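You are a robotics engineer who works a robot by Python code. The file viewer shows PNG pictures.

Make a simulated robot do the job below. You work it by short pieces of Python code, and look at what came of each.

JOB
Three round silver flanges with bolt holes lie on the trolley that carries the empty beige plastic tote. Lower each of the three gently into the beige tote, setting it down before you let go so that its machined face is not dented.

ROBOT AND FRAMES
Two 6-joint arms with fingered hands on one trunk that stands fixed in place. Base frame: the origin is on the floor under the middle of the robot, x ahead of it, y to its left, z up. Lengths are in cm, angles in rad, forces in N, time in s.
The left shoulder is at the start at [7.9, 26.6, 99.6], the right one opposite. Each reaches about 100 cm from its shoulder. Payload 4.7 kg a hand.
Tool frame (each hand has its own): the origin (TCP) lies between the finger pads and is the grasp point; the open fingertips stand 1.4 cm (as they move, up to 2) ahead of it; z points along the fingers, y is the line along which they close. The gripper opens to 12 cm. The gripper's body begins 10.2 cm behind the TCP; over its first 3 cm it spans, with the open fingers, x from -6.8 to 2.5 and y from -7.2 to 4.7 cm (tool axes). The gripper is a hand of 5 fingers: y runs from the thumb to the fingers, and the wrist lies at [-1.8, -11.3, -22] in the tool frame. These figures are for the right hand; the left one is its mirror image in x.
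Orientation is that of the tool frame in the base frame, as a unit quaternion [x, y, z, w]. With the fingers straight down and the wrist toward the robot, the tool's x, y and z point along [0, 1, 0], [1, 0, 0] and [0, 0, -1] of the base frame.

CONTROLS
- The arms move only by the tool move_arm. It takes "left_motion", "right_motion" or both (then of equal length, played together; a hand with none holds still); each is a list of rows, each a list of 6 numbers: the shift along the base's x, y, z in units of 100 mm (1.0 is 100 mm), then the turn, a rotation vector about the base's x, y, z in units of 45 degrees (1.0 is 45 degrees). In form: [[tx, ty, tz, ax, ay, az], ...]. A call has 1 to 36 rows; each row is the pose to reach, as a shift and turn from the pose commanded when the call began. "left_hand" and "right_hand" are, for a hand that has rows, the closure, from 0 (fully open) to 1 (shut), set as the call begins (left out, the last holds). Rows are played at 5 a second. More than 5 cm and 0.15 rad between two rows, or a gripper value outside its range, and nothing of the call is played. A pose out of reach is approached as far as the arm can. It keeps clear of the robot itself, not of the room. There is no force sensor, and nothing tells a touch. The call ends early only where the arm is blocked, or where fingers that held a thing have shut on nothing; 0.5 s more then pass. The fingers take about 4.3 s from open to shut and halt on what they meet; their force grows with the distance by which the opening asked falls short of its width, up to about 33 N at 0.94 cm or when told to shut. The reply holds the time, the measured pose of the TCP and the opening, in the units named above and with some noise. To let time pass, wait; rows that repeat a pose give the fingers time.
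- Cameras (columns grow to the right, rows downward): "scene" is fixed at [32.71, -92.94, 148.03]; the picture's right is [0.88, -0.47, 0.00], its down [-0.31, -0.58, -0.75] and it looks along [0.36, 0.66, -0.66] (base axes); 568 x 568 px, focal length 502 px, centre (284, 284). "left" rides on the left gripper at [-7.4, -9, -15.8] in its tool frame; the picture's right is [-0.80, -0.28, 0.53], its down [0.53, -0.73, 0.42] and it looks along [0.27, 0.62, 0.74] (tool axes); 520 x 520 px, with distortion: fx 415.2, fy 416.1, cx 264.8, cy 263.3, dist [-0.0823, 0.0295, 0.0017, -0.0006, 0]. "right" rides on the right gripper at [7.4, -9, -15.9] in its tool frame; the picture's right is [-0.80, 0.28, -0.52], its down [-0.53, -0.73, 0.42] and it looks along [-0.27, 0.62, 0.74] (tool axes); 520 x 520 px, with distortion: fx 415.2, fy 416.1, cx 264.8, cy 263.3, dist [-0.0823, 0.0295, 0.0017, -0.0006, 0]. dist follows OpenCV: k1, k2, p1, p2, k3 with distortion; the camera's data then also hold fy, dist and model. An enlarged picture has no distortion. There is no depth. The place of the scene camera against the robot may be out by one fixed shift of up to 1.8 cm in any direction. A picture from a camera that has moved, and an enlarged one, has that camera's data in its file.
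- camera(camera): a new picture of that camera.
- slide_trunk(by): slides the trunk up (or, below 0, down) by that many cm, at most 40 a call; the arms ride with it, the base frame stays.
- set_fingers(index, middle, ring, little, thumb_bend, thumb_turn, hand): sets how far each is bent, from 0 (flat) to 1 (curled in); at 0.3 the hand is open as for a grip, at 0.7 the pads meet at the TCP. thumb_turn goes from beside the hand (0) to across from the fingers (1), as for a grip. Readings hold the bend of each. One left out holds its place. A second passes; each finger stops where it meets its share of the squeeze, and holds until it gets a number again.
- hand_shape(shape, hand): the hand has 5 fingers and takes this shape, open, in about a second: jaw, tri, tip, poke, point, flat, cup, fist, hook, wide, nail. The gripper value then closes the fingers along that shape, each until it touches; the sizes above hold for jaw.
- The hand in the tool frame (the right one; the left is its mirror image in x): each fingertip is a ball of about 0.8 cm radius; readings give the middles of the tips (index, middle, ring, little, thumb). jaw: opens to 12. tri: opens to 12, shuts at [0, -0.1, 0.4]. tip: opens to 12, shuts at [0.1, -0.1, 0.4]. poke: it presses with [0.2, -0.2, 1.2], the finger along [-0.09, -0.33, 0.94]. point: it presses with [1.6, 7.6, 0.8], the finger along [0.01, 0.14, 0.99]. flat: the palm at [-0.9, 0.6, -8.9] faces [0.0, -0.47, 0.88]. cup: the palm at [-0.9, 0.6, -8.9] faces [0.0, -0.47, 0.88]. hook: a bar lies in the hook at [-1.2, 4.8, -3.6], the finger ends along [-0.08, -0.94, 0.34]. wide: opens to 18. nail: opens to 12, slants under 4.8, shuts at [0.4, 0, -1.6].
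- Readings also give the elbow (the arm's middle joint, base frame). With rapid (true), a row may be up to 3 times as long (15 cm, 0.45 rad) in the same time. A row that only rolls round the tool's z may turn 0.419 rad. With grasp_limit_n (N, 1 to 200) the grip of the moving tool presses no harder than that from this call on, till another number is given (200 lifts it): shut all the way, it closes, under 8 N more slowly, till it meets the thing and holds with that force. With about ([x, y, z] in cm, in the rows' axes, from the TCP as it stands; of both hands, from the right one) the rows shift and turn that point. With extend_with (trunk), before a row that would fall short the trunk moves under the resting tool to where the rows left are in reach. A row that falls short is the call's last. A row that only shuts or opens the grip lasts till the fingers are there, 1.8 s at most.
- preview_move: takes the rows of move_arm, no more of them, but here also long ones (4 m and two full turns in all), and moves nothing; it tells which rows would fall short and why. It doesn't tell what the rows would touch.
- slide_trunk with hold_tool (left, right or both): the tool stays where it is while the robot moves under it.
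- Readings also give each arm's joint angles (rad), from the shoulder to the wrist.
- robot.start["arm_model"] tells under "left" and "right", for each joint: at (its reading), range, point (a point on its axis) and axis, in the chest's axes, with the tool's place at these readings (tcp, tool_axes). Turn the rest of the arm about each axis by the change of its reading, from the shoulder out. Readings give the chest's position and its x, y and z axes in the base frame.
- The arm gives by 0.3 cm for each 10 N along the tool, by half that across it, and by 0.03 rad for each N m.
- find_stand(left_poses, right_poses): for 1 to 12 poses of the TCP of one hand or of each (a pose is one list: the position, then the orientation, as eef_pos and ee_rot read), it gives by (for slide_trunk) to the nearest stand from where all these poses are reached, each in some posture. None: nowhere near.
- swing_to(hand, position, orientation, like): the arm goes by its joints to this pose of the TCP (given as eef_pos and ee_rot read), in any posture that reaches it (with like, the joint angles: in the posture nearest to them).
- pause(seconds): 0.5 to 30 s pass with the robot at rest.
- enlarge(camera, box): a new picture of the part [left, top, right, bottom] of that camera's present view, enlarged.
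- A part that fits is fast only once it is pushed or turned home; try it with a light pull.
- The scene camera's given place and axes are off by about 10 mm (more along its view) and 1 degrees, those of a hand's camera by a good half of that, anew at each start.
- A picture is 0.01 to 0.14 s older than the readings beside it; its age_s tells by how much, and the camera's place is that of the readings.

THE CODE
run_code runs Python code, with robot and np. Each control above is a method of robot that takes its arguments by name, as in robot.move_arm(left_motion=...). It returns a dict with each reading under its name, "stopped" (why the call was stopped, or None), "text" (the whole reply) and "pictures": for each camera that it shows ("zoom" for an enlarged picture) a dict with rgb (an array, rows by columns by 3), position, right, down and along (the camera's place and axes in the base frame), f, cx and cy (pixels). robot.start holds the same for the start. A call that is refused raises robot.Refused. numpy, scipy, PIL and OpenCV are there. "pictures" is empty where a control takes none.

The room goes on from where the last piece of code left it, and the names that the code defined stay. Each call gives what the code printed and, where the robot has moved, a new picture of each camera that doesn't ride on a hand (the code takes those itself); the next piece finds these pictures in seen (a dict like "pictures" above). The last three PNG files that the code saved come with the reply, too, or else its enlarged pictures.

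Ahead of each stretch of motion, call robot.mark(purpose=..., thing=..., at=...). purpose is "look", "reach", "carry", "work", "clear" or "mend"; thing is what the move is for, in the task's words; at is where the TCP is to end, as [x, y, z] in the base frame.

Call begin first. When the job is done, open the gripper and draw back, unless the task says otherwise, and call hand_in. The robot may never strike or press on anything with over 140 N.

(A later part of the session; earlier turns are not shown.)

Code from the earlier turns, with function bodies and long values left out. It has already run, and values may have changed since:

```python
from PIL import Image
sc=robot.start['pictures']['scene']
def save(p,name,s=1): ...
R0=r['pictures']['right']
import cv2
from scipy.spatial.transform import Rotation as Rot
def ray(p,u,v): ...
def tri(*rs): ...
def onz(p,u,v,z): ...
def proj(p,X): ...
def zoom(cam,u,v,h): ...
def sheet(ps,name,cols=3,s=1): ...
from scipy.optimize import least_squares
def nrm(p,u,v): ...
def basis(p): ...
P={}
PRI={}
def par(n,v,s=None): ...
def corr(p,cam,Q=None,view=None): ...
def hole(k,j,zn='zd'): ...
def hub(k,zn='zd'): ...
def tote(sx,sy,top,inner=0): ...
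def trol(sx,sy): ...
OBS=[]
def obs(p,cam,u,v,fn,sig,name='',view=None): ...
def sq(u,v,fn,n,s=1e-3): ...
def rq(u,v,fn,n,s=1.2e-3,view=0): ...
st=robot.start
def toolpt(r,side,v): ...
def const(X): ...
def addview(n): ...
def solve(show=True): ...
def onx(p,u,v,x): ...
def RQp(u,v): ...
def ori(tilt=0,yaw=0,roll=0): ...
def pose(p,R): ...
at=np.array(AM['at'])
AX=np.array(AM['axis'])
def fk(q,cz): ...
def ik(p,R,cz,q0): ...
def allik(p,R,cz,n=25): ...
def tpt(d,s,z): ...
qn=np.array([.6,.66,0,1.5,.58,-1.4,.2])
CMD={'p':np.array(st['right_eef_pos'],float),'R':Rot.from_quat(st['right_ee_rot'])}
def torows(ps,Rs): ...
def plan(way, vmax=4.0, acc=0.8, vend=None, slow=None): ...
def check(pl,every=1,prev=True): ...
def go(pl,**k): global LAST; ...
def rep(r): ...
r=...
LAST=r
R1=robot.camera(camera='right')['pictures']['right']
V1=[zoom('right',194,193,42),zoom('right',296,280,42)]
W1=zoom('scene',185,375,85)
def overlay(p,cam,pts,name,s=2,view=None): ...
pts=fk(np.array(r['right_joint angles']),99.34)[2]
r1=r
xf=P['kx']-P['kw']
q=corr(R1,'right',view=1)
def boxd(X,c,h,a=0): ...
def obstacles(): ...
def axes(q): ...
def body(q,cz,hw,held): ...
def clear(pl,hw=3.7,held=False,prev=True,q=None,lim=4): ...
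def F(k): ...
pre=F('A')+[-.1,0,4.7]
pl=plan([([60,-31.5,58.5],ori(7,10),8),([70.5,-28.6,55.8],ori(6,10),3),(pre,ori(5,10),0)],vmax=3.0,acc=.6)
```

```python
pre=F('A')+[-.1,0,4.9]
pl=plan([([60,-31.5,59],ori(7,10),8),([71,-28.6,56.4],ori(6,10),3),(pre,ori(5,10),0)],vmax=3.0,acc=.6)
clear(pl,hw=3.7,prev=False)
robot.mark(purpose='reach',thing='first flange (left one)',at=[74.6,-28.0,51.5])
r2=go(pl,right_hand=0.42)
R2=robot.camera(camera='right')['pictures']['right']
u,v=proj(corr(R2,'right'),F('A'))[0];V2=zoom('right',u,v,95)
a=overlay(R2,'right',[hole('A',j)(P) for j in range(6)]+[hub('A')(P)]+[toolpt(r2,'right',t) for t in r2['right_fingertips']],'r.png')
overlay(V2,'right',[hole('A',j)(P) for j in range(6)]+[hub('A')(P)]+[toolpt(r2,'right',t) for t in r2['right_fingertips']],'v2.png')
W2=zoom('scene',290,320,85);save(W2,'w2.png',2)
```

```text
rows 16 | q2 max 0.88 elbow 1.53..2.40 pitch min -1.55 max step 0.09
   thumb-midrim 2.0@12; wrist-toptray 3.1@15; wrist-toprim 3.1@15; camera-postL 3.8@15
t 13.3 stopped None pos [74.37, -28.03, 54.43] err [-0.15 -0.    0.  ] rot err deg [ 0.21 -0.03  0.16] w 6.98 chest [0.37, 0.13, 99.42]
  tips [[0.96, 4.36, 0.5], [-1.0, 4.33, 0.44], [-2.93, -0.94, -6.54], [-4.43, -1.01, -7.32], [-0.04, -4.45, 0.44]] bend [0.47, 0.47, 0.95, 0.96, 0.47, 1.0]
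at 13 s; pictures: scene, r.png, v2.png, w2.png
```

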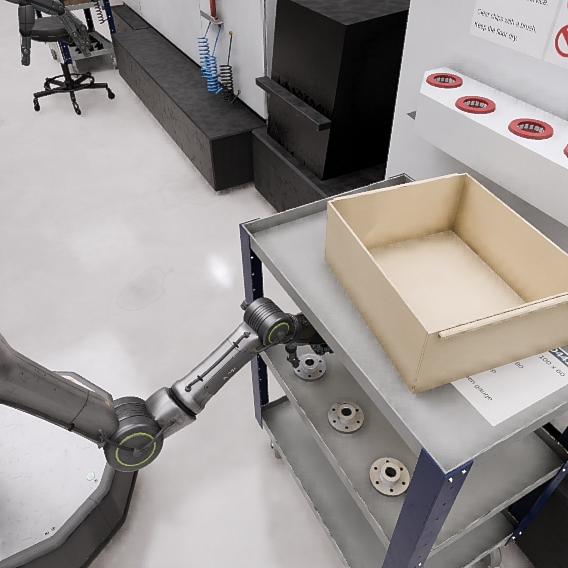

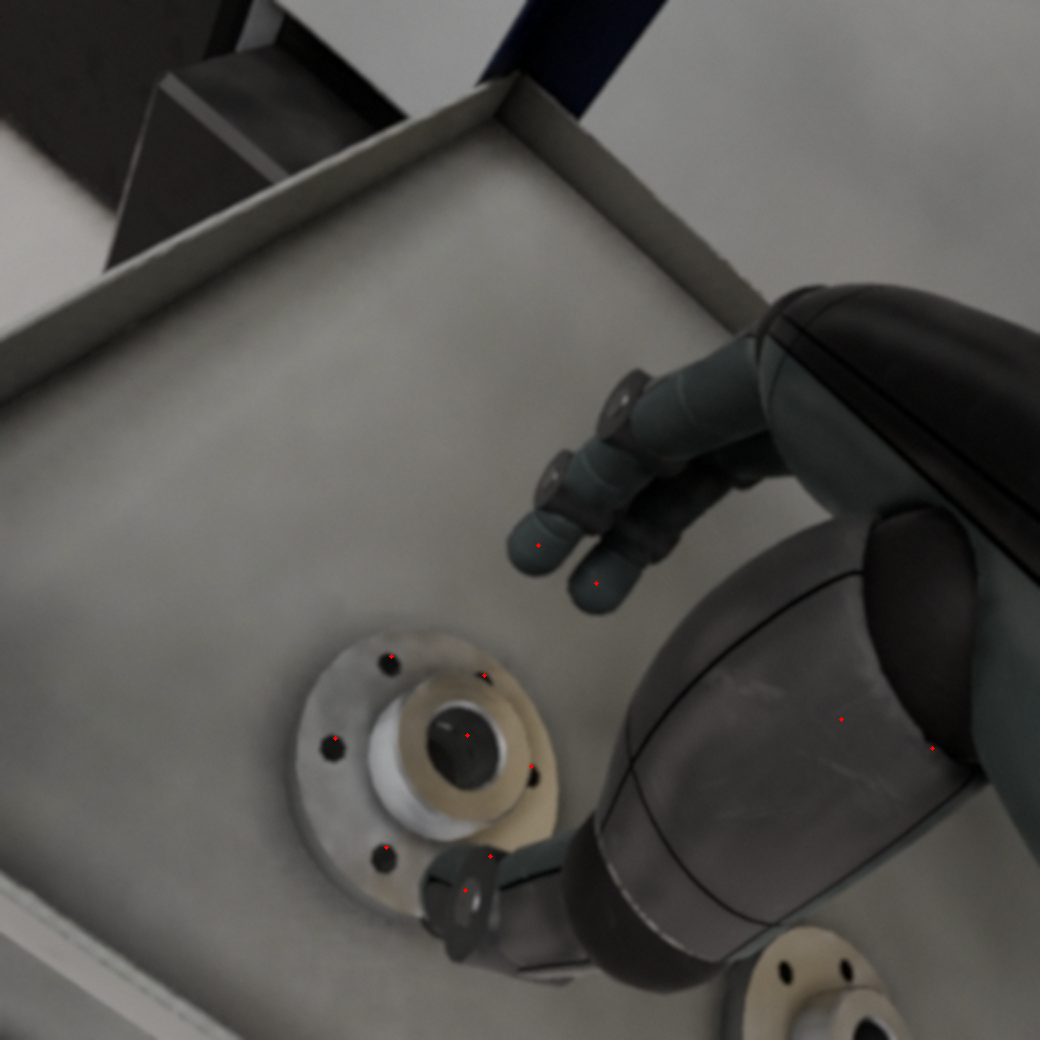

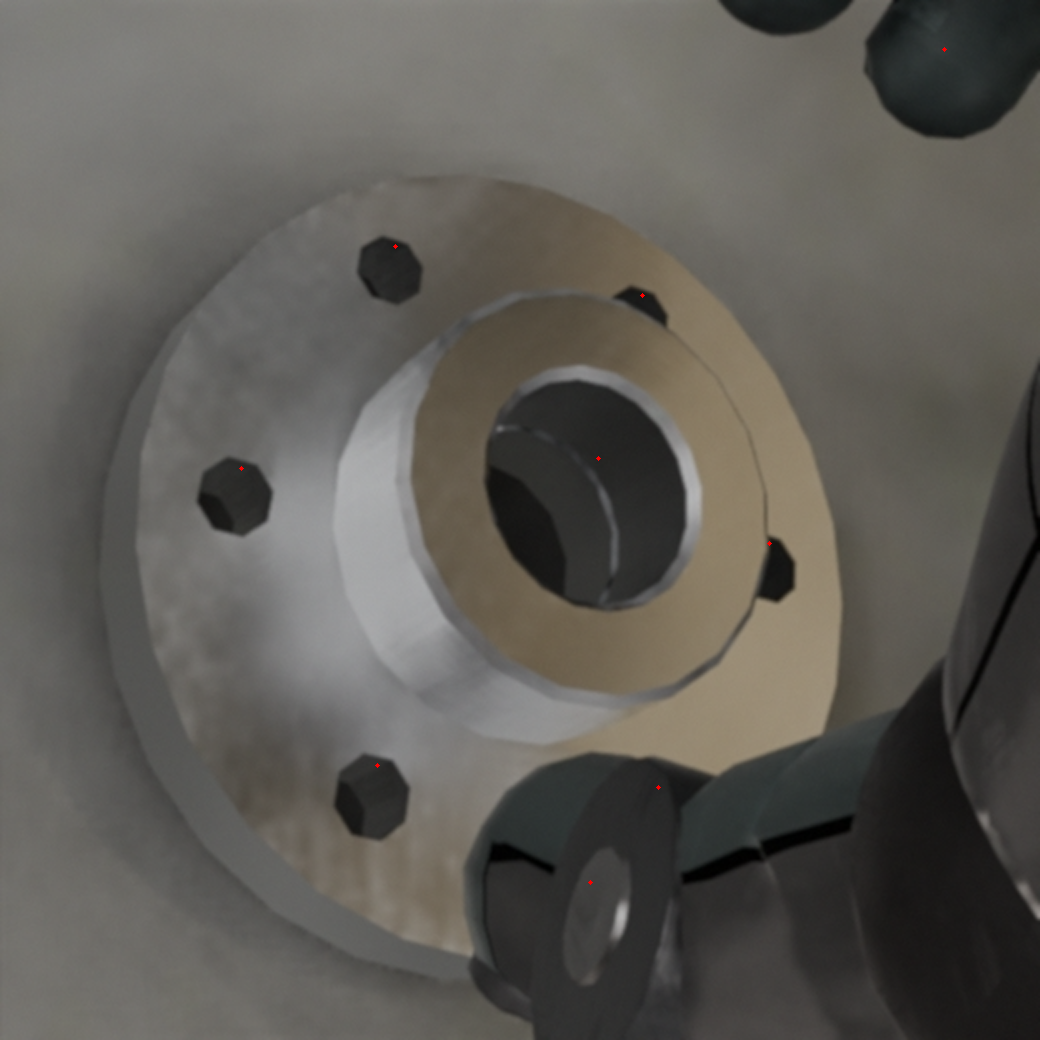

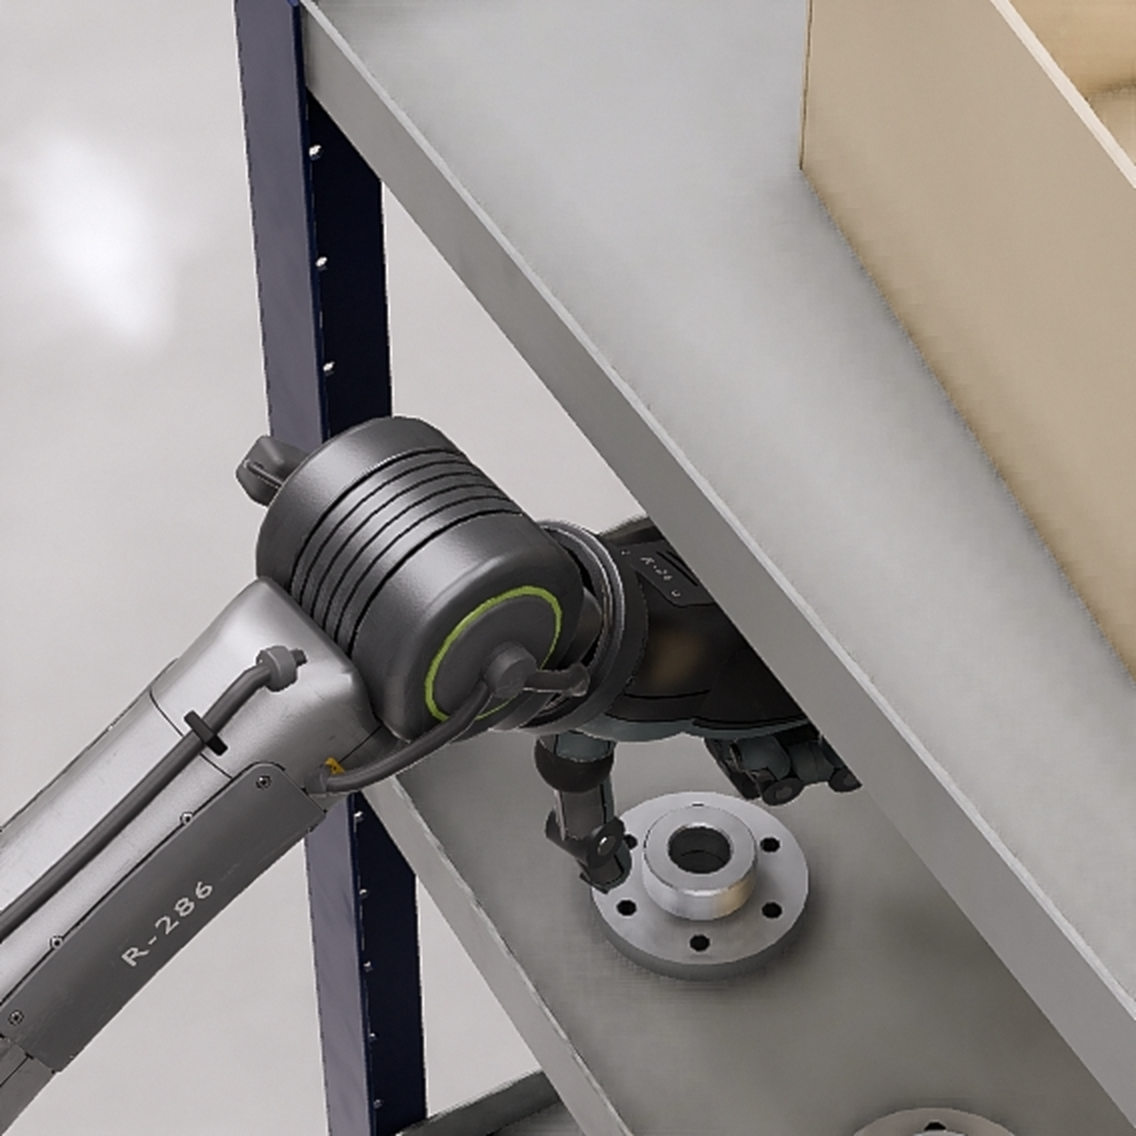

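```python
addview(2)
for j,(u,v) in {1:(390,269.5),2:(235.5,496),3:(372,797)}.items(): obs(V2,'right',u/2,v/2,hole('A',j),8e-4,f'v2A{j}',2)
obs(V2,'right',593/2,486/2,hub('A'),1.2e-3,'v2Ahub',2)
obs(R2,'right',785.5/2,972/2,hole('B',2),2e-3,'v2B2',2);obs(R2,'right',846.5/2,970/2,hole('B',1),2e-3,'v2B1',2)
for i,(u,v) in enumerate([(537,546),(598,584)]): obs(R2,'right',u/2,v/2,const(toolpt(r2,'right',r2['right_fingertips'][i])),3e-3,f'v2tip{i}')
solve()
print(R2['position'],V2['position'],R2['along'],V2['along'])
for rr,p in ((st,R0),(r1,R1),(r2,R2)):
    Ri=Rot.from_quat(rr['right_ee_rot']).inv();print(Ri.apply(p['position']-rr['right_eef_pos']),Ri.apply(p['along']).round(4).tolist())
```

```text
cost 2004.6229015287668 188
sp0=1.244±0.295; sr0=-0.017±0.002; rp0=-0.026±0.059; rr0=-0.005±0.002; sp1=1.032±0.182; sr1=-0.014±0.003; rp1=-0.053±0.066; rr1=0.002±0.002; sp2=0.366±0.166; sr2=0.001±0.003; rp2=-0.077±0.149; rr2=0.011±0.003; Ax=74.109±0.114; Ay=-27.988±0.068; Aa=0.004±0.004; Bx=74.476±0.105; By=-43.965±0.070; Ba=-0.057±0.005; Cx=74.492±0.125; Cy=-59.895±0.075; Ca=0.009±0.006; zd=49.825±0.132; rb=3.012±0.008; hh=1.519±0.030; tx=89.058±0.147; ty=-47.164±0.127; ta=-0.146±0.004; tw=14.820±0.063; tl=17.307±0.062; tz0=82.253±0.143; tz1=96.127±0.124; tt=0.309±0.045; tf=0.503±0.100; kx=87.013±0.193; ky=-44.100±0.154; ka=0.010±0.004; kw=21.115±0.108; kl=31.186±0.112; kz=85.442±0.202
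[('rA1', array([-1.3,  2.9])), ('rA2', array([-1.3,  2.3])), ('rA4', array([-2. ,  2.2])), ('rA5', array([-1.7,  2.2])), ('rhubA', array([-1. ,  2.1])), ('sB0', array([4.4, 2.8])), ('sB2', array([ 5.4, -3.5])), ('sB3', array([ 0.7, -4.4])), ('sB5', array([0.2, 2.3])), ('rB1', array([ 5.7, -2.6])), ('rB2', array([ 2.5, -5.1])), ('rB3', array([-1.2, -4.3])), ('rB5', array([1.4, 2.1])), ('v1Ahub', array([-1.5,  2.2])), ('v1B1', array([ 7.7, -1.1])), ('v1B2', array([ 3.8, -5.4])), ('v1B3', array([-1.2, -4.7])), ('v2A1', array([-0.7, -4.6])), ('v2A3', array([ 7.1, -3. ])), ('v2Ahub', array([ 1.7, -3.9])), ('v2B2', array([-0.1, 44.8])), ('v2B1', array([-28.7, -15.1]))]
[ 62.95 -22.66  69.54] [ 62.95 -22.66  69.54] [ 0.72 -0.14 -0.68] [ 0.72 -0.14 -0.68]
[  7.34  -8.82 -15.99] [-0.2649, 0.6192, 0.7393]
[  7.26  -9.01 -15.77] [-0.265, 0.6199, 0.7386]
[  7.35  -8.92 -15.93] [-0.2674, 0.6186, 0.7388]
at 13 s; pictures: none, as the robot has not moved
```

```python
OBS[:]=[o for o in OBS if o[5] not in('v2B1','v2B2')]
obs(R2,'right',785.5/2,972/2,hole('B',1),2e-3,'v2B1',2);obs(R2,'right',846.5/2,970/2,hole('B',0),2e-3,'v2B0',2)
for n in PRI:
    if n[0]=='v': PRI[n]=(0,.06 if 'p' in n else .002)
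def addview(n):
    for i in range(3): par(f'v{n}p{i}',0,.06);par(f'v{n}r{i}',0,.002)
solve()
for _ in range(3):
    p=robot.camera(camera='right')['pictures']['right'];print(p['position'],p['along'].tolist())
```

```text
cost 15.926910037355505 188
sp0=0.369±0.298; sr0=-0.016±0.002; rp0=-0.051±0.064; rr0=-0.002±0.003; sp1=1.252±0.183; sr1=-0.003±0.003; rp1=0.009±0.072; rr1=0.003±0.002; sp2=0.463±0.177; sr2=0.009±0.003; rp2=0.028±0.152; rr2=0.010±0.003; Ax=74.507±0.118; Ay=-28.092±0.076; Aa=-0.003±0.004; Bx=74.449±0.109; By=-44.066±0.076; Ba=-0.005±0.005; Cx=74.377±0.131; Cy=-60.049±0.081; Ca=-0.004±0.006; zd=49.530±0.140; rb=3.038±0.008; hh=1.575±0.030; tx=89.000±0.152; ty=-47.569±0.136; ta=-0.158±0.004; tw=14.843±0.064; tl=17.300±0.064; tz0=82.133±0.148; tz1=95.991±0.128; tt=0.328±0.046; tf=0.504±0.100; kx=87.161±0.200; ky=-44.347±0.161; ka=-0.004±0.005; kw=21.214±0.110; kl=31.285±0.116; kz=85.147±0.207
[]
[ 62.95 -22.66  69.54] [0.7175, -0.1406, -0.6822]
[ 62.95 -22.66  69.54] [0.7175, -0.1406, -0.6822]
[ 62.95 -22.66  69.54] [0.7175, -0.1406, -0.6822]
at 13 s; pictures: none, as the robot has not moved
```

```python
zt=P['tz0']+P['tf']+1.0+1.57
for s in (11,1.8,-7.4):
  for d in (11.5,13):
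    for yaw in (0,-9):
        print(s,d,yaw,tpt(d,s,zt),end=' ')
        ps=np.array([tpt(d,s,z) for z in np.linspace(101.5,zt,8)]);Rs=[ori(t,yaw) for t in np.linspace(5,1,8)]
        clear((ps,Rs),hw=3.3,held=True,prev=False,q=qn,lim=5)
```

```text
11 11.5 0 [ 87.43 -36.18  85.21] rows 8 | q2 max 0.58 elbow 1.00..1.09 pitch min -1.67 max step 0.04
   flange-toptray -0.2@7; thumb-toptray 1.0@7; fingers-toptray 1.1@7; flange-toteL 1.9@2; palm-toteL 2.2@7; cuff-toteF 2.7@7; palm-toteF 2.7@7; camera-toteL 3.0@7; camera-toteF 3.0@7; fingers-toteL 3.2@7; forearm-toteF 4.3@7; thumb-toteF 4.9@4
11 11.5 -9 [ 87.43 -36.18  85.21] rows 8 | q2 max 0.55 elbow 1.03..1.12 pitch min -1.71 max step 0.04
   flange-toptray -0.2@7; thumb-toptray 1.0@7; fingers-toptray 1.1@7; flange-toteL 2.0@2; cuff-toteF 2.4@7; palm-toteF 3.1@7; palm-toteL 3.2@7; camera-toteL 3.2@7; camera-toteF 3.3@7; fingers-toteL 4.0@7; forearm-toteF 4.4@7; cuff-toteL 4.5@7; thumb-toteF 4.8@4
11 13 0 [ 88.91 -36.42  85.21] rows 8 | q2 max 0.58 elbow 0.90..1.00 pitch min -1.62 max step 0.04
   flange-toptray -0.2@7; thumb-toptray 1.0@7; fingers-toptray 1.1@7; flange-toteL 1.9@2; palm-toteL 2.2@7; camera-toteL 3.0@7; fingers-toteL 3.2@7; camera-toteF 3.3@7; cuff-toteF 3.8@7; forearm-toteF 3.9@7; palm-toteF 4.2@7
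11 13 -9 [ 88.91 -36.42  85.21] rows 8 | q2 max 0.55 elbow 0.93..1.03 pitch min -1.65 max step 0.04
   flange-toptray -0.2@7; thumb-toptray 1.0@7; fingers-toptray 1.1@7; flange-toteL 2.0@2; palm-toteL 3.2@7; camera-toteL 3.2@7; cuff-toteF 3.6@7; camera-toteF 3.8@7; forearm-toteF 3.9@7; fingers-toteL 4.0@7; cuff-toteL 4.5@7; palm-toteF 4.6@7
1.8 11.5 0 [ 85.98 -45.27  85.21] rows 8 | q2 max 0.72 elbow 0.94..1.04 pitch min -1.63 max step 0.04
   flange-toptray -0.2@7; thumb-toptray 1.0@7; fingers-toptray 1.1@7; cuff-toteF 2.7@7; palm-toteF 2.7@7; camera-toteF 3.0@7; forearm-toteF 4.6@7; thumb-toteF 4.9@4
1.8 11.5 -9 [ 85.98 -45.27  85.21] rows 8 | q2 max 0.69 elbow 0.99..1.08 pitch min -1.67 max step 0.04
   flange-toptray -0.2@7; thumb-toptray 1.0@7; fingers-toptray 1.1@7; cuff-toteF 2.4@7; palm-toteF 3.1@7; camera-toteF 3.2@7; forearm-toteF 4.7@7; thumb-toteF 4.8@4
1.8 13 0 [ 87.46 -45.5   85.21] rows 8 | q2 max 0.71 elbow 0.84..0.95 pitch min -1.58 max step 0.04
   flange-toptray -0.2@7; thumb-toptray 1.0@7; fingers-toptray 1.1@7; camera-toteF 3.3@7; cuff-toteF 3.8@7; forearm-toteF 4.2@7; palm-toteF 4.2@7
1.8 13 -9 [ 87.46 -45.5   85.21] rows 8 | q2 max 0.68 elbow 0.89..0.99 pitch min -1.61 max step 0.04
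   flange-toptray -0.2@7; thumb-toptray 1.0@7; fingers-toptray 1.1@7; cuff-toteF 3.6@7; camera-toteF 3.7@7; forearm-toteF 4.2@7; palm-toteF 4.6@7
-7.4 11.5 0 [ 84.53 -54.35  85.21] rows 8 | q2 max 0.84 elbow 0.79..0.91 pitch min -1.56 max step 0.05
   flange-toptray -0.2@7; thumb-toptray 1.0@7; fingers-toptray 1.1@7; palm-toteR 1.6@7; cuff-toteF 2.7@7; palm-toteF 2.7@7; camera-toteF 3.0@7; cuff-toteR 3.7@7; thumb-toteF 4.9@4
-7.4 11.5 -9 [ 84.53 -54.35  85.21] rows 8 | q2 max 0.82 elbow 0.87..0.97 pitch min -1.59 max step 0.05
   flange-toptray -0.2@7; thumb-toptray 1.0@7; fingers-toptray 1.1@7; cuff-toteF 2.4@7; palm-toteR 2.8@7; palm-toteF 3.1@7; camera-toteF 3.2@7; cuff-toteR 4.5@7; thumb-toteF 4.8@4
-7.4 13 0 [ 86.01 -54.59  85.21] rows 8 | q2 max 0.82 elbow 0.65..0.79 pitch min -1.50 max step 0.05
   flange-toptray -0.2@7; thumb-toptray 1.0@7; fingers-toptray 1.1@7; palm-toteR 1.6@7; camera-toteF 3.3@7; cuff-toteR 3.7@7; cuff-toteF 3.8@7; palm-toteF 4.2@7; forearm-toteF 4.7@7
-7.4 13 -9 [ 86.01 -54.59  85.21] rows 8 | q2 max 0.80 elbow 0.75..0.87 pitch min -1.53 max step 0.05
   flange-toptray -0.2@7; thumb-toptray 1.0@7; fingers-toptray 1.1@7; palm-toteR 2.8@7; cuff-toteF 3.6@7; camera-toteF 3.7@7; cuff-toteR 4.5@7; palm-toteF 4.6@7; forearm-toteF 4.7@7
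at 13 s; pictures: none, as the robot has not moved
```

```python
GZ=1.58
gA=F('A')+[.12,0,GZ]
robot.mark(purpose='reach',thing='first flange (left one)',at=gA.round(1).tolist())
r=go(plan([(gA,ori(1,10),0)],vmax=1.0,acc=.35),right_hand=0.5)
print([toolpt(r,'right',r['right_fingertips'][i])-F('A') for i in (0,1,4)])
def hold(n): return (np.array([CMD['p']]*n),[CMD['R']]*n)
if r['stopped'] is None and np.linalg.norm(np.array(r['right_eef_pos'])-gA)<.35:
    r3=r=go(hold(2),right_hand=1.0,grasp_limit_n=25)
    print([toolpt(r,'right',r['right_fingertips'][i])-F('A') for i in (0,1,4)])
R3=robot.camera(camera='right')['pictures']['right']
u,v=proj(corr(R3,'right'),F('A'))[0];print(u,v);GB=(u,v-10,110);V3=zoom('right',*GB)
overlay(V3,'right',[hole('A',j)(P) for j in range(6)]+[hub('A')(P)]+[toolpt(r,'right',t) for t in r['right_fingertips']],'v2.png')
save(zoom('scene',309,360,35),'w2.png',1.6)
```

```text
t 15.2 stopped None pos [74.55, -28.12, 51.07] err [-0.08 -0.03 -0.04] rot err deg [-0.06 -0.31  0.06] w 6.14 chest [0.38, 0.13, 99.42]
  tips [[0.96, 3.92, 0.44], [-1.04, 3.77, 0.46], [-2.99, -0.69, -6.52], [-4.32, -1.05, -7.19], [0.04, -4.0, 0.32]] bend [0.5, 0.5, 0.95, 0.96, 0.49, 1.0]
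[array([3.74, 1.6 , 1.19]), array([ 3.95, -0.39,  1.17]), array([-3.89, -0.69,  1.13])]
t 18.2 stopped None pos [74.54, -28.13, 51.05] err [-0.09 -0.04 -0.06] rot err deg [-0.06 -0.31  0.06] w 0.02 chest [0.38, 0.13, 99.42]
  tips [[1.06, 0.25, 0.33], [-1.06, 0.28, 0.41], [-2.95, -0.79, -6.91], [-4.36, -0.98, -7.58], [0.0, -0.48, 0.3]] bend [0.71, 0.71, 0.97, 0.98, 0.7, 1.0]
[array([0.1 , 1.05, 1.19]), array([ 0.5 , -1.03,  1.12]), array([-0.43, -0.12,  1.21])]
249.8513649655517 360.48061904922395
at 18 s; pictures: scene, v2.png, w2.png
```

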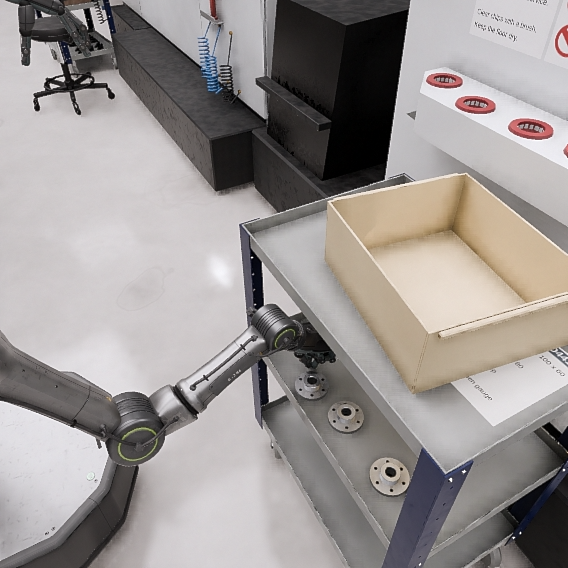

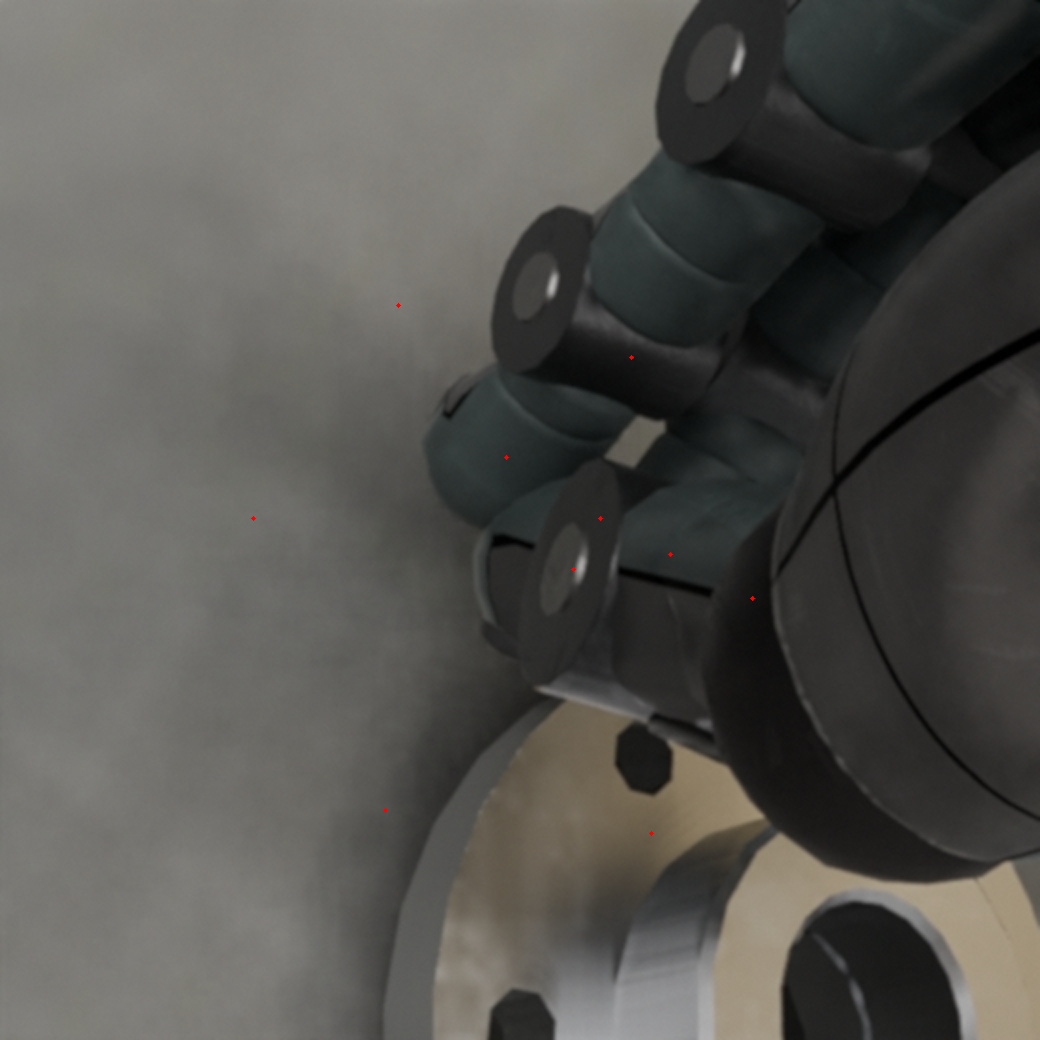

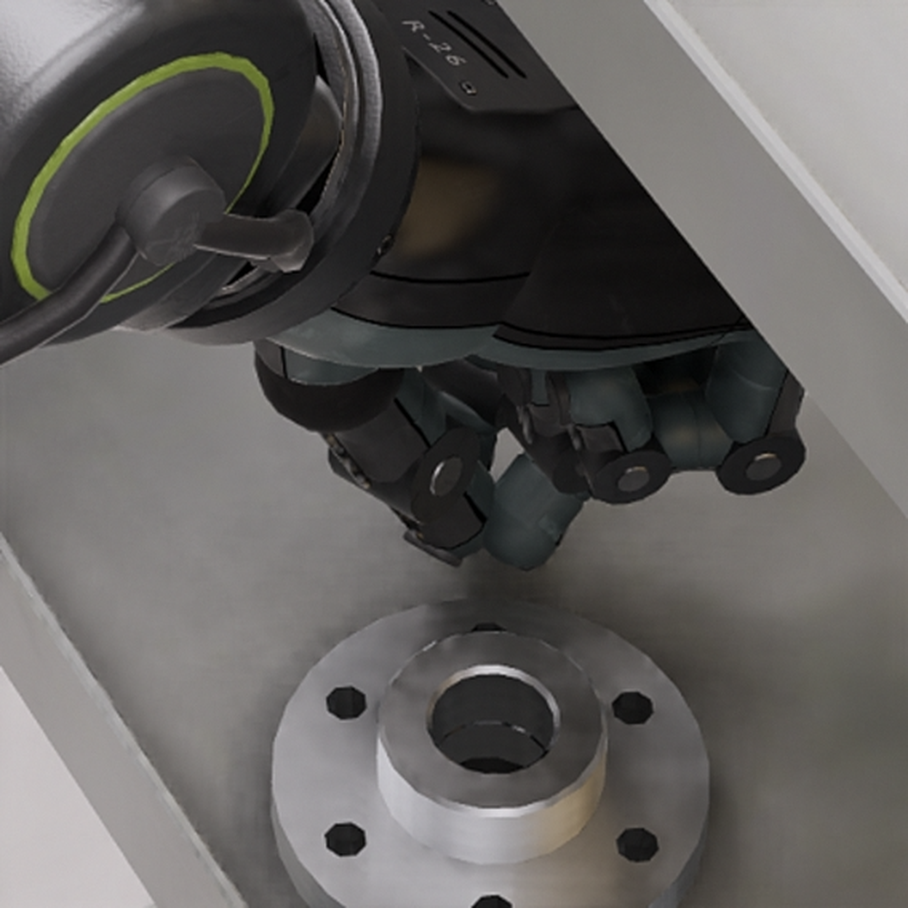

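```python
S3=[zoom('scene',*c,30) for c in [(311,386),(346,417),(390,476)]]
sheet(S3,'fl.png')
save(R3,'r.png',2)
def blobs(p,cam,z,c,rad=4.0,view=None,thr=None):
    g=np.asarray(p['rgb']).astype(np.float32).mean(2);g=cv2.GaussianBlur(g,(0,0),1)
    q=corr(p,cam,view=view);out=[]
    n,lab,stt,cen=cv2.connectedComponentsWithStats((g<(thr or 65)).astype(np.uint8))
    for i in range(1,n):
        X=onz(q,cen[i][0]+.5,cen[i][1]+.5,z);d=X-q['position'];dist=d@q['along']
        area=stt[i,4]*(dist/q['f'])**2*dist/abs(d[2])
        if .18<area<.75 and np.linalg.norm(X[:2]-c[:2])<rad: out.append((cen[i]+.5,X,area))
    return out
for p,c in zip(S3,[[72.5,-32.5],F('B'),F('C')]):
    bl=blobs(p,'scene',P['zd'],np.array(c),5)
    for b in bl: print(b)
    X=np.array([b[1][:2] for b in bl if b[2]>.3]);s=least_squares(lambda c:np.linalg.norm(X-c[:2],axis=1)-c[2],[*X.mean(0),3]);print('centre',s.x,np.degrees(np.arctan2(*(X-s.x[:2]).T[::-1])))
```

```text
(array([186.82, 219.52]), array([ 70.64, -30.46,  49.53]), np.float64(0.41860449227994284))
(array([395.31, 223.57]), array([ 75.18, -33.1 ,  49.53]), np.float64(0.479411976801456))
(array([186.07, 319.29]), array([ 69.11, -33.08,  49.53]), np.float64(0.38286640215562406))
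(array([399.04, 323.02]), array([ 73.66, -35.72,  49.53]), np.float64(0.47948857463909095))
(array([293.39, 372.78]), array([ 70.62, -35.72,  49.53]), np.float64(0.39490796960375524))
centre [ 72.14 -33.1    3.03] [ 119.62   -0.09  179.78  -59.9  -120.04]
(array([273.94, 157.63]), array([ 76.05, -41.29,  49.53]), np.float64(0.18010715406058128))
(array([168.39, 215.46]), array([ 72.94, -41.44,  49.53]), np.float64(0.40297668760591177))
(array([389.52, 220.26]), array([ 77.48, -44.09,  49.53]), np.float64(0.41591243786676024))
(array([173.93, 326.81]), array([ 71.41, -44.06,  49.53]), np.float64(0.3881926072457269))
(array([399.63, 331.65]), array([ 75.95, -46.71,  49.53]), np.float64(0.4053300856922661))
(array([290.79, 386.72]), array([ 72.91, -46.7 ,  49.53]), np.float64(0.38603545549126084))
centre [ 74.44 -44.07   3.04] [ 119.69   -0.23  179.76  -60.18 -120.2 ]
(array([261.9 , 147.53]), array([ 75.93, -57.38,  49.53]), np.float64(0.3211695879164254))
(array([149.09, 212.47]), array([ 72.87, -57.42,  49.53]), np.float64(0.3841056356875908))
(array([393.1 , 218.52]), array([ 77.41, -60.07,  49.53]), np.float64(0.40416385008749633))
(array([164.04, 347.73]), array([ 71.34, -60.04,  49.53]), np.float64(0.38267829856353675))
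(array([413.97, 353.99]), array([ 75.89, -62.69,  49.53]), np.float64(0.39254540689725914))
(array([298.18, 420.79]), array([ 72.85, -62.68,  49.53]), np.float64(0.3857533283797619))
centre [ 74.38 -60.04   3.05] [  59.85  120.03   -0.52 -179.94  -60.49 -120.17]
at 18 s; pictures: fl.png, r.png
```

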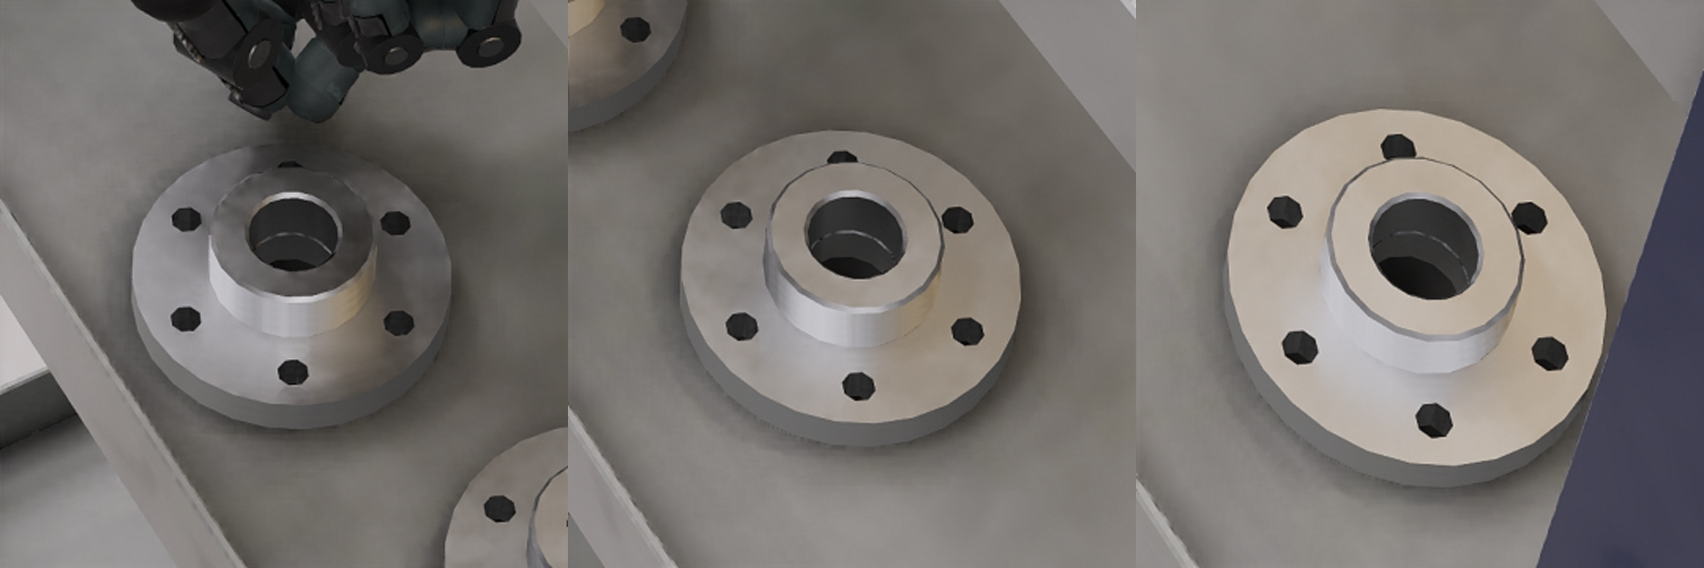

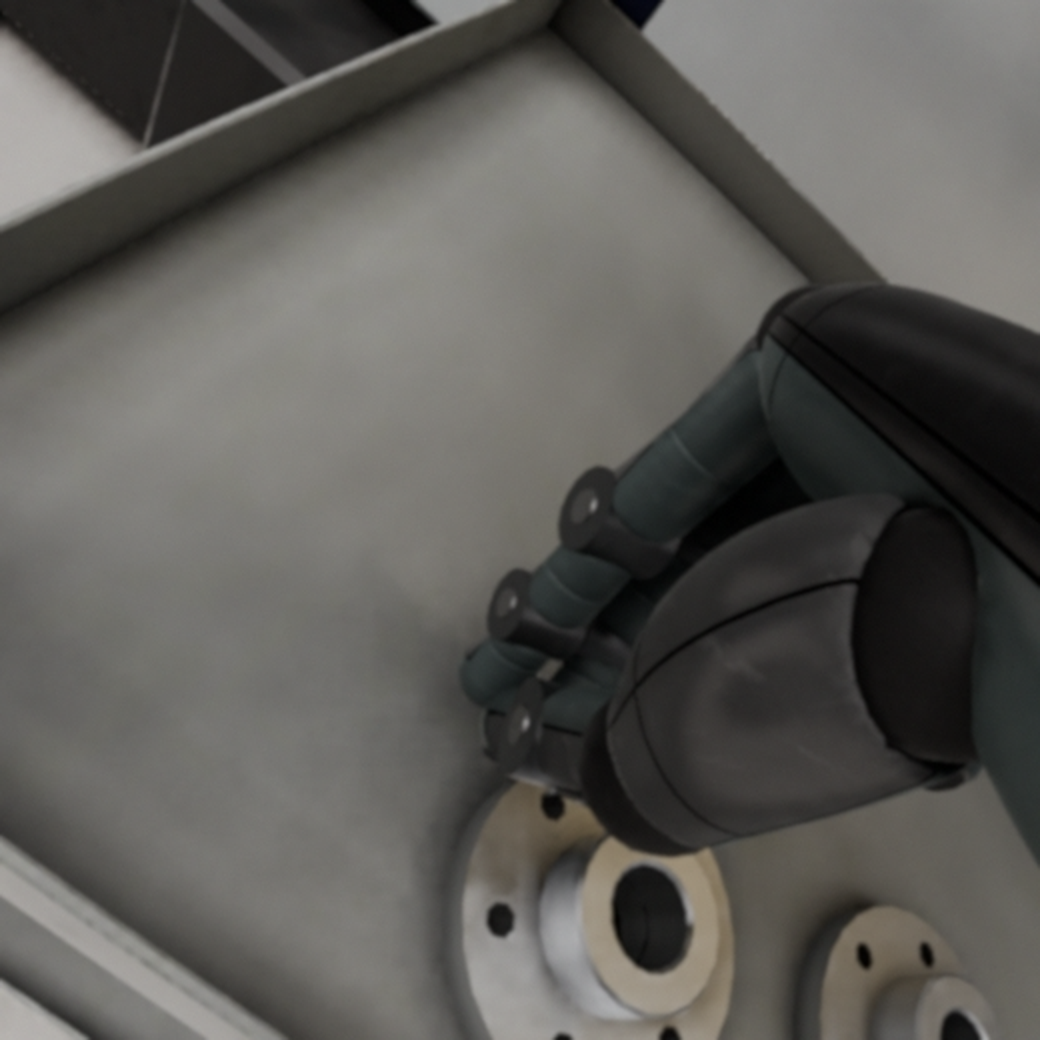

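```python
def locate(c,z=None,rad=5,show=None):
    z=P['zd'] if z is None else z
    u,v=proj(corr(sc,'scene'),[c[0],c[1],z])[0];p=zoom('scene',u,v,34)
    if show: save(p,show,1.5)
    bl=[b for b in blobs(p,'scene',z,np.array(c),rad) if .3<b[2]<.52]
    X=np.array([b[1][:2] for b in bl])
    if len(X)<2: return None,len(X),None
    s=least_squares(lambda k:np.linalg.norm(X-k,axis=1)-P['rb'],np.array(c[:2],float),loss='cauchy',f_scale=.1)
    return s.x,int((np.abs(s.fun)<.08).sum()),s.fun
FA=np.array([72.14,-33.10,P['zd']])
robot.mark(purpose='mend',thing='first flange (left one)',at=(FA+[0,0,GZ]).round(1).tolist())
pl=plan([(CMD['p']+[-.3,-.6,2.6],ori(2,12),1.5),(FA+[.15,0,GZ+2.5],ori(2,20),0)],vmax=1.2,acc=.3)
clear(pl,hw=3.1,prev=False)
r=go(pl,right_hand=0.5)
print(locate(FA,show='w2.png'))
```

```text
rows 10 | q2 max 0.39 elbow 1.43..1.49 pitch min -1.29 max step 0.05
   thumb-midrim 1.5@9; wrist-toptray 3.1@4; wrist-toprim 3.1@4; camera-postL 3.3@0
t 20.8 stopped None pos [72.35, -33.07, 53.49] err [ 0.06  0.03 -0.12] rot err deg [-0.18 -0.01 -0.21] w 5.98 chest [0.37, 0.1, 99.42]
  tips [[1.0, 3.92, 0.4], [-0.97, 3.76, 0.5], [-2.97, -0.81, -6.63], [-4.3, -1.01, -7.31], [0.01, -3.97, 0.34]] bend [0.5, 0.5, 0.95, 0.96, 0.5, 1.0]
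(array([ 72.14, -33.08]), 3, array([0.01, 1.07, 0.  , 0.  ]))
at 21 s; pictures: scene, w2.png
```

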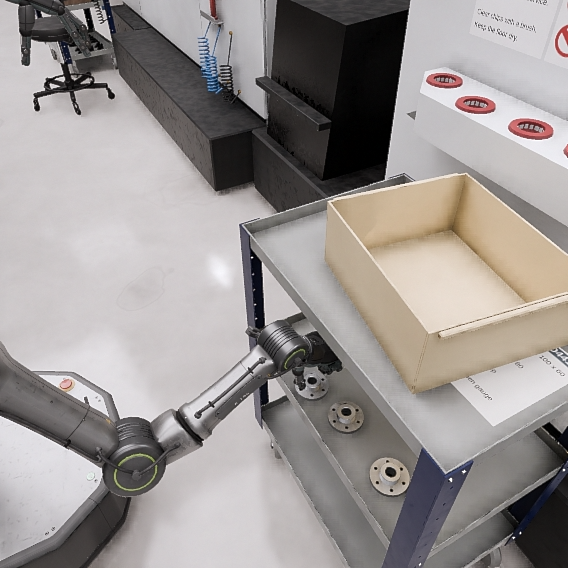

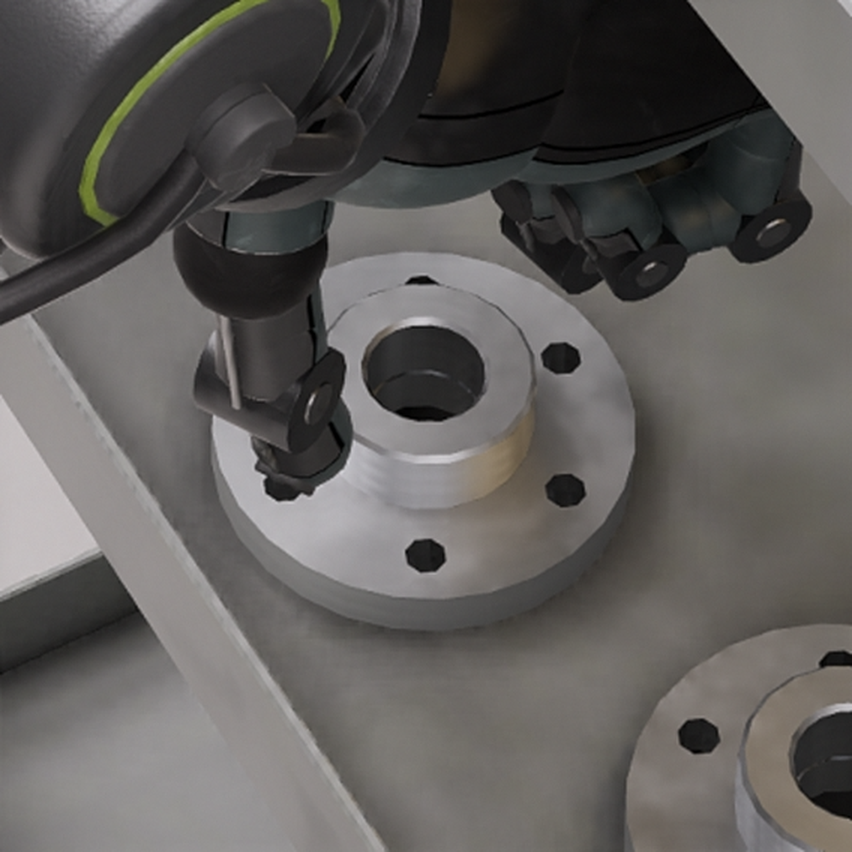

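```python
gA=FA+[.05,0,GZ]
robot.mark(purpose='reach',thing='first flange (left one)',at=gA.round(1).tolist())
r=go(plan([(gA,ori(1,20),0)],vmax=1.0,acc=.35),right_hand=0.53)
print([toolpt(r,'right',r['right_fingertips'][i])-FA for i in (0,1,4)])
print(locate(FA,show='w2.png'))
def holesat(c,a=0): return [np.array(c)+P['rb']*np.array([np.cos(a+j*np.pi/3),np.sin(a+j*np.pi/3),0]) for j in range(6)]+[np.array(c)+[0,0,P['hh']]]
V3=zoom('right',*GB)
overlay(V3,'right',holesat(FA)+[toolpt(r,'right',t) for t in r['right_fingertips']],'v2.png');
```

```text
t 22.2 stopped None pos [72.21, -33.0, 51.13] err [0.02 0.1  0.02] rot err deg [-0.05 -0.24 -0.3 ] w 5.58 chest [0.37, 0.1, 99.42]
  tips [[1.03, 3.65, 0.5], [-0.98, 3.73, 0.44], [-2.97, -0.81, -6.63], [-4.25, -1.04, -7.35], [-0.04, -3.66, 0.38]] bend [0.51, 0.51, 0.95, 0.96, 0.52, 1.0]
[array([3.17, 2.3 , 1.17]), array([3.92, 0.44, 1.24]), array([-3.35, -1.17,  1.14])]
(array([ 72.12, -33.08]), 2, array([ 1.07,  0.01, -0.01]))
at 22 s; pictures: scene, w2.png, v2.png
```

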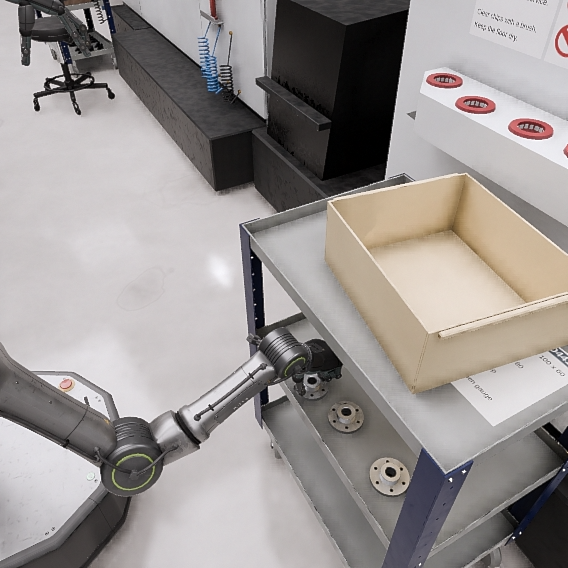

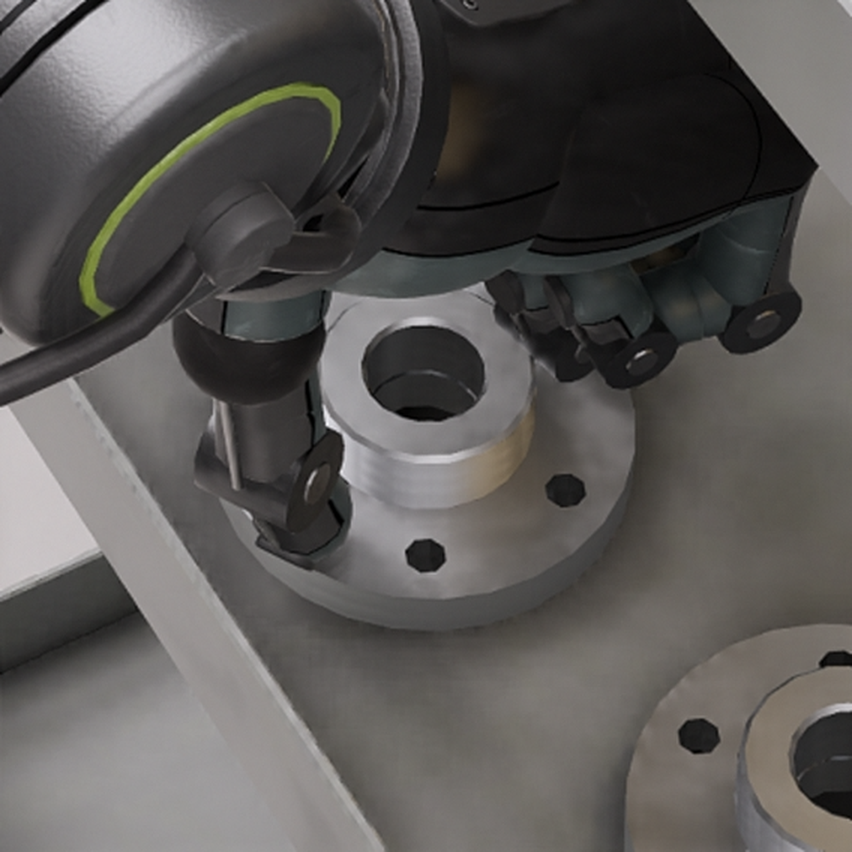

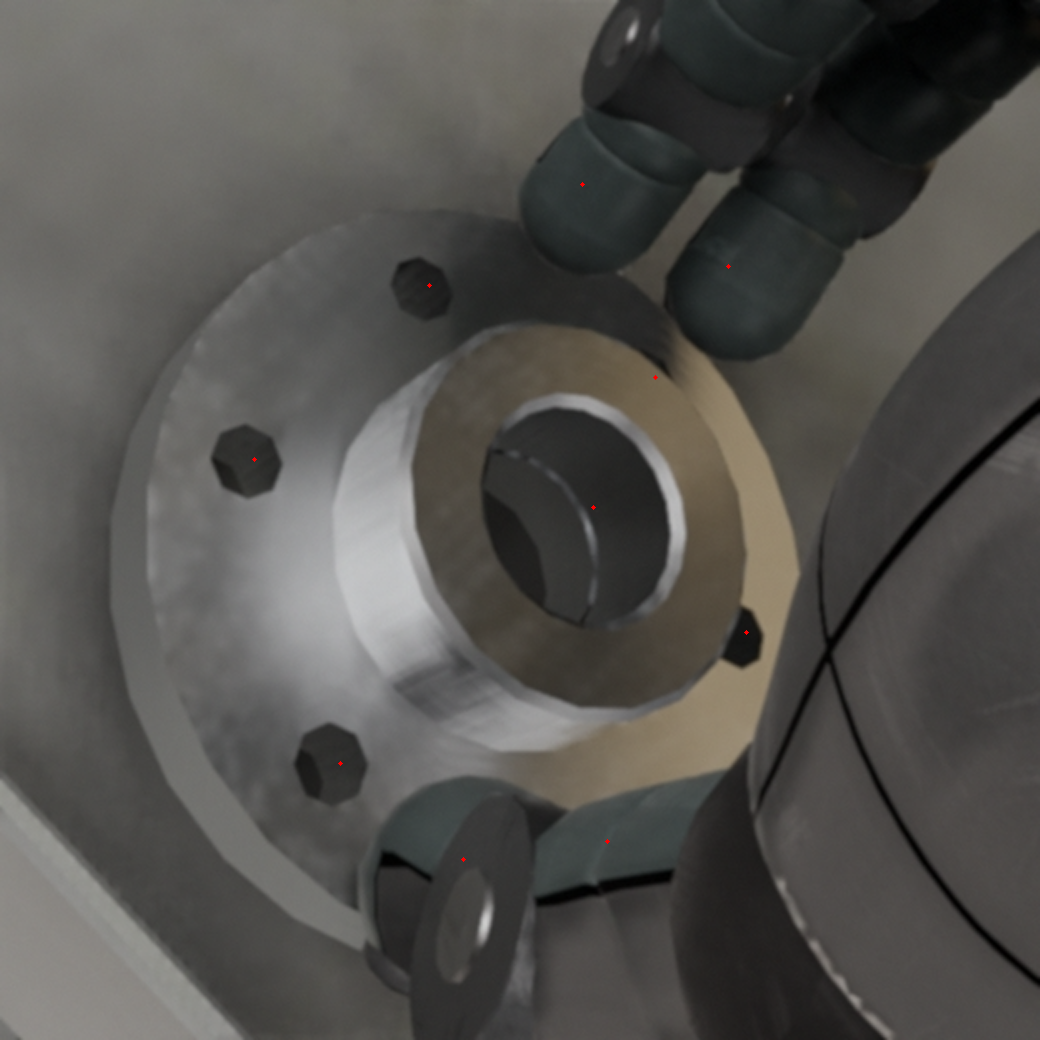

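```python
r3=r=go(hold(1),right_hand=1.0,grasp_limit_n=20)
print([toolpt(r,'right',r['right_fingertips'][i])-FA for i in (0,1,4)])
print(locate(FA,show='w2.png'))
V3=zoom('right',*GB)
overlay(V3,'right',holesat(FA)+[toolpt(r,'right',t) for t in r['right_fingertips']],'v2.png');
```

```text
t 24.2 stopped None pos [72.17, -32.98, 51.1] err [-0.02  0.12 -0.01] rot err deg [ 0.15  0.04 -0.21] w 3.33 chest [0.37, 0.1, 99.42]
  tips [[1.17, 2.44, 0.45], [-1.03, 2.36, 0.37], [-2.95, -0.78, -7.21], [-4.3, -0.79, -8.04], [0.01, -2.76, 0.31]] bend [0.59, 0.6, 0.99, 1.0, 0.58, 1.0]
[array([1.94, 2.05, 1.17]), array([ 2.6 , -0.05,  1.24]), array([-2.57, -0.8 ,  1.21])]
(array([ 72.07, -33.08]), 2, array([0., 0.]))
at 24 s; pictures: scene, w2.png, v2.png
```

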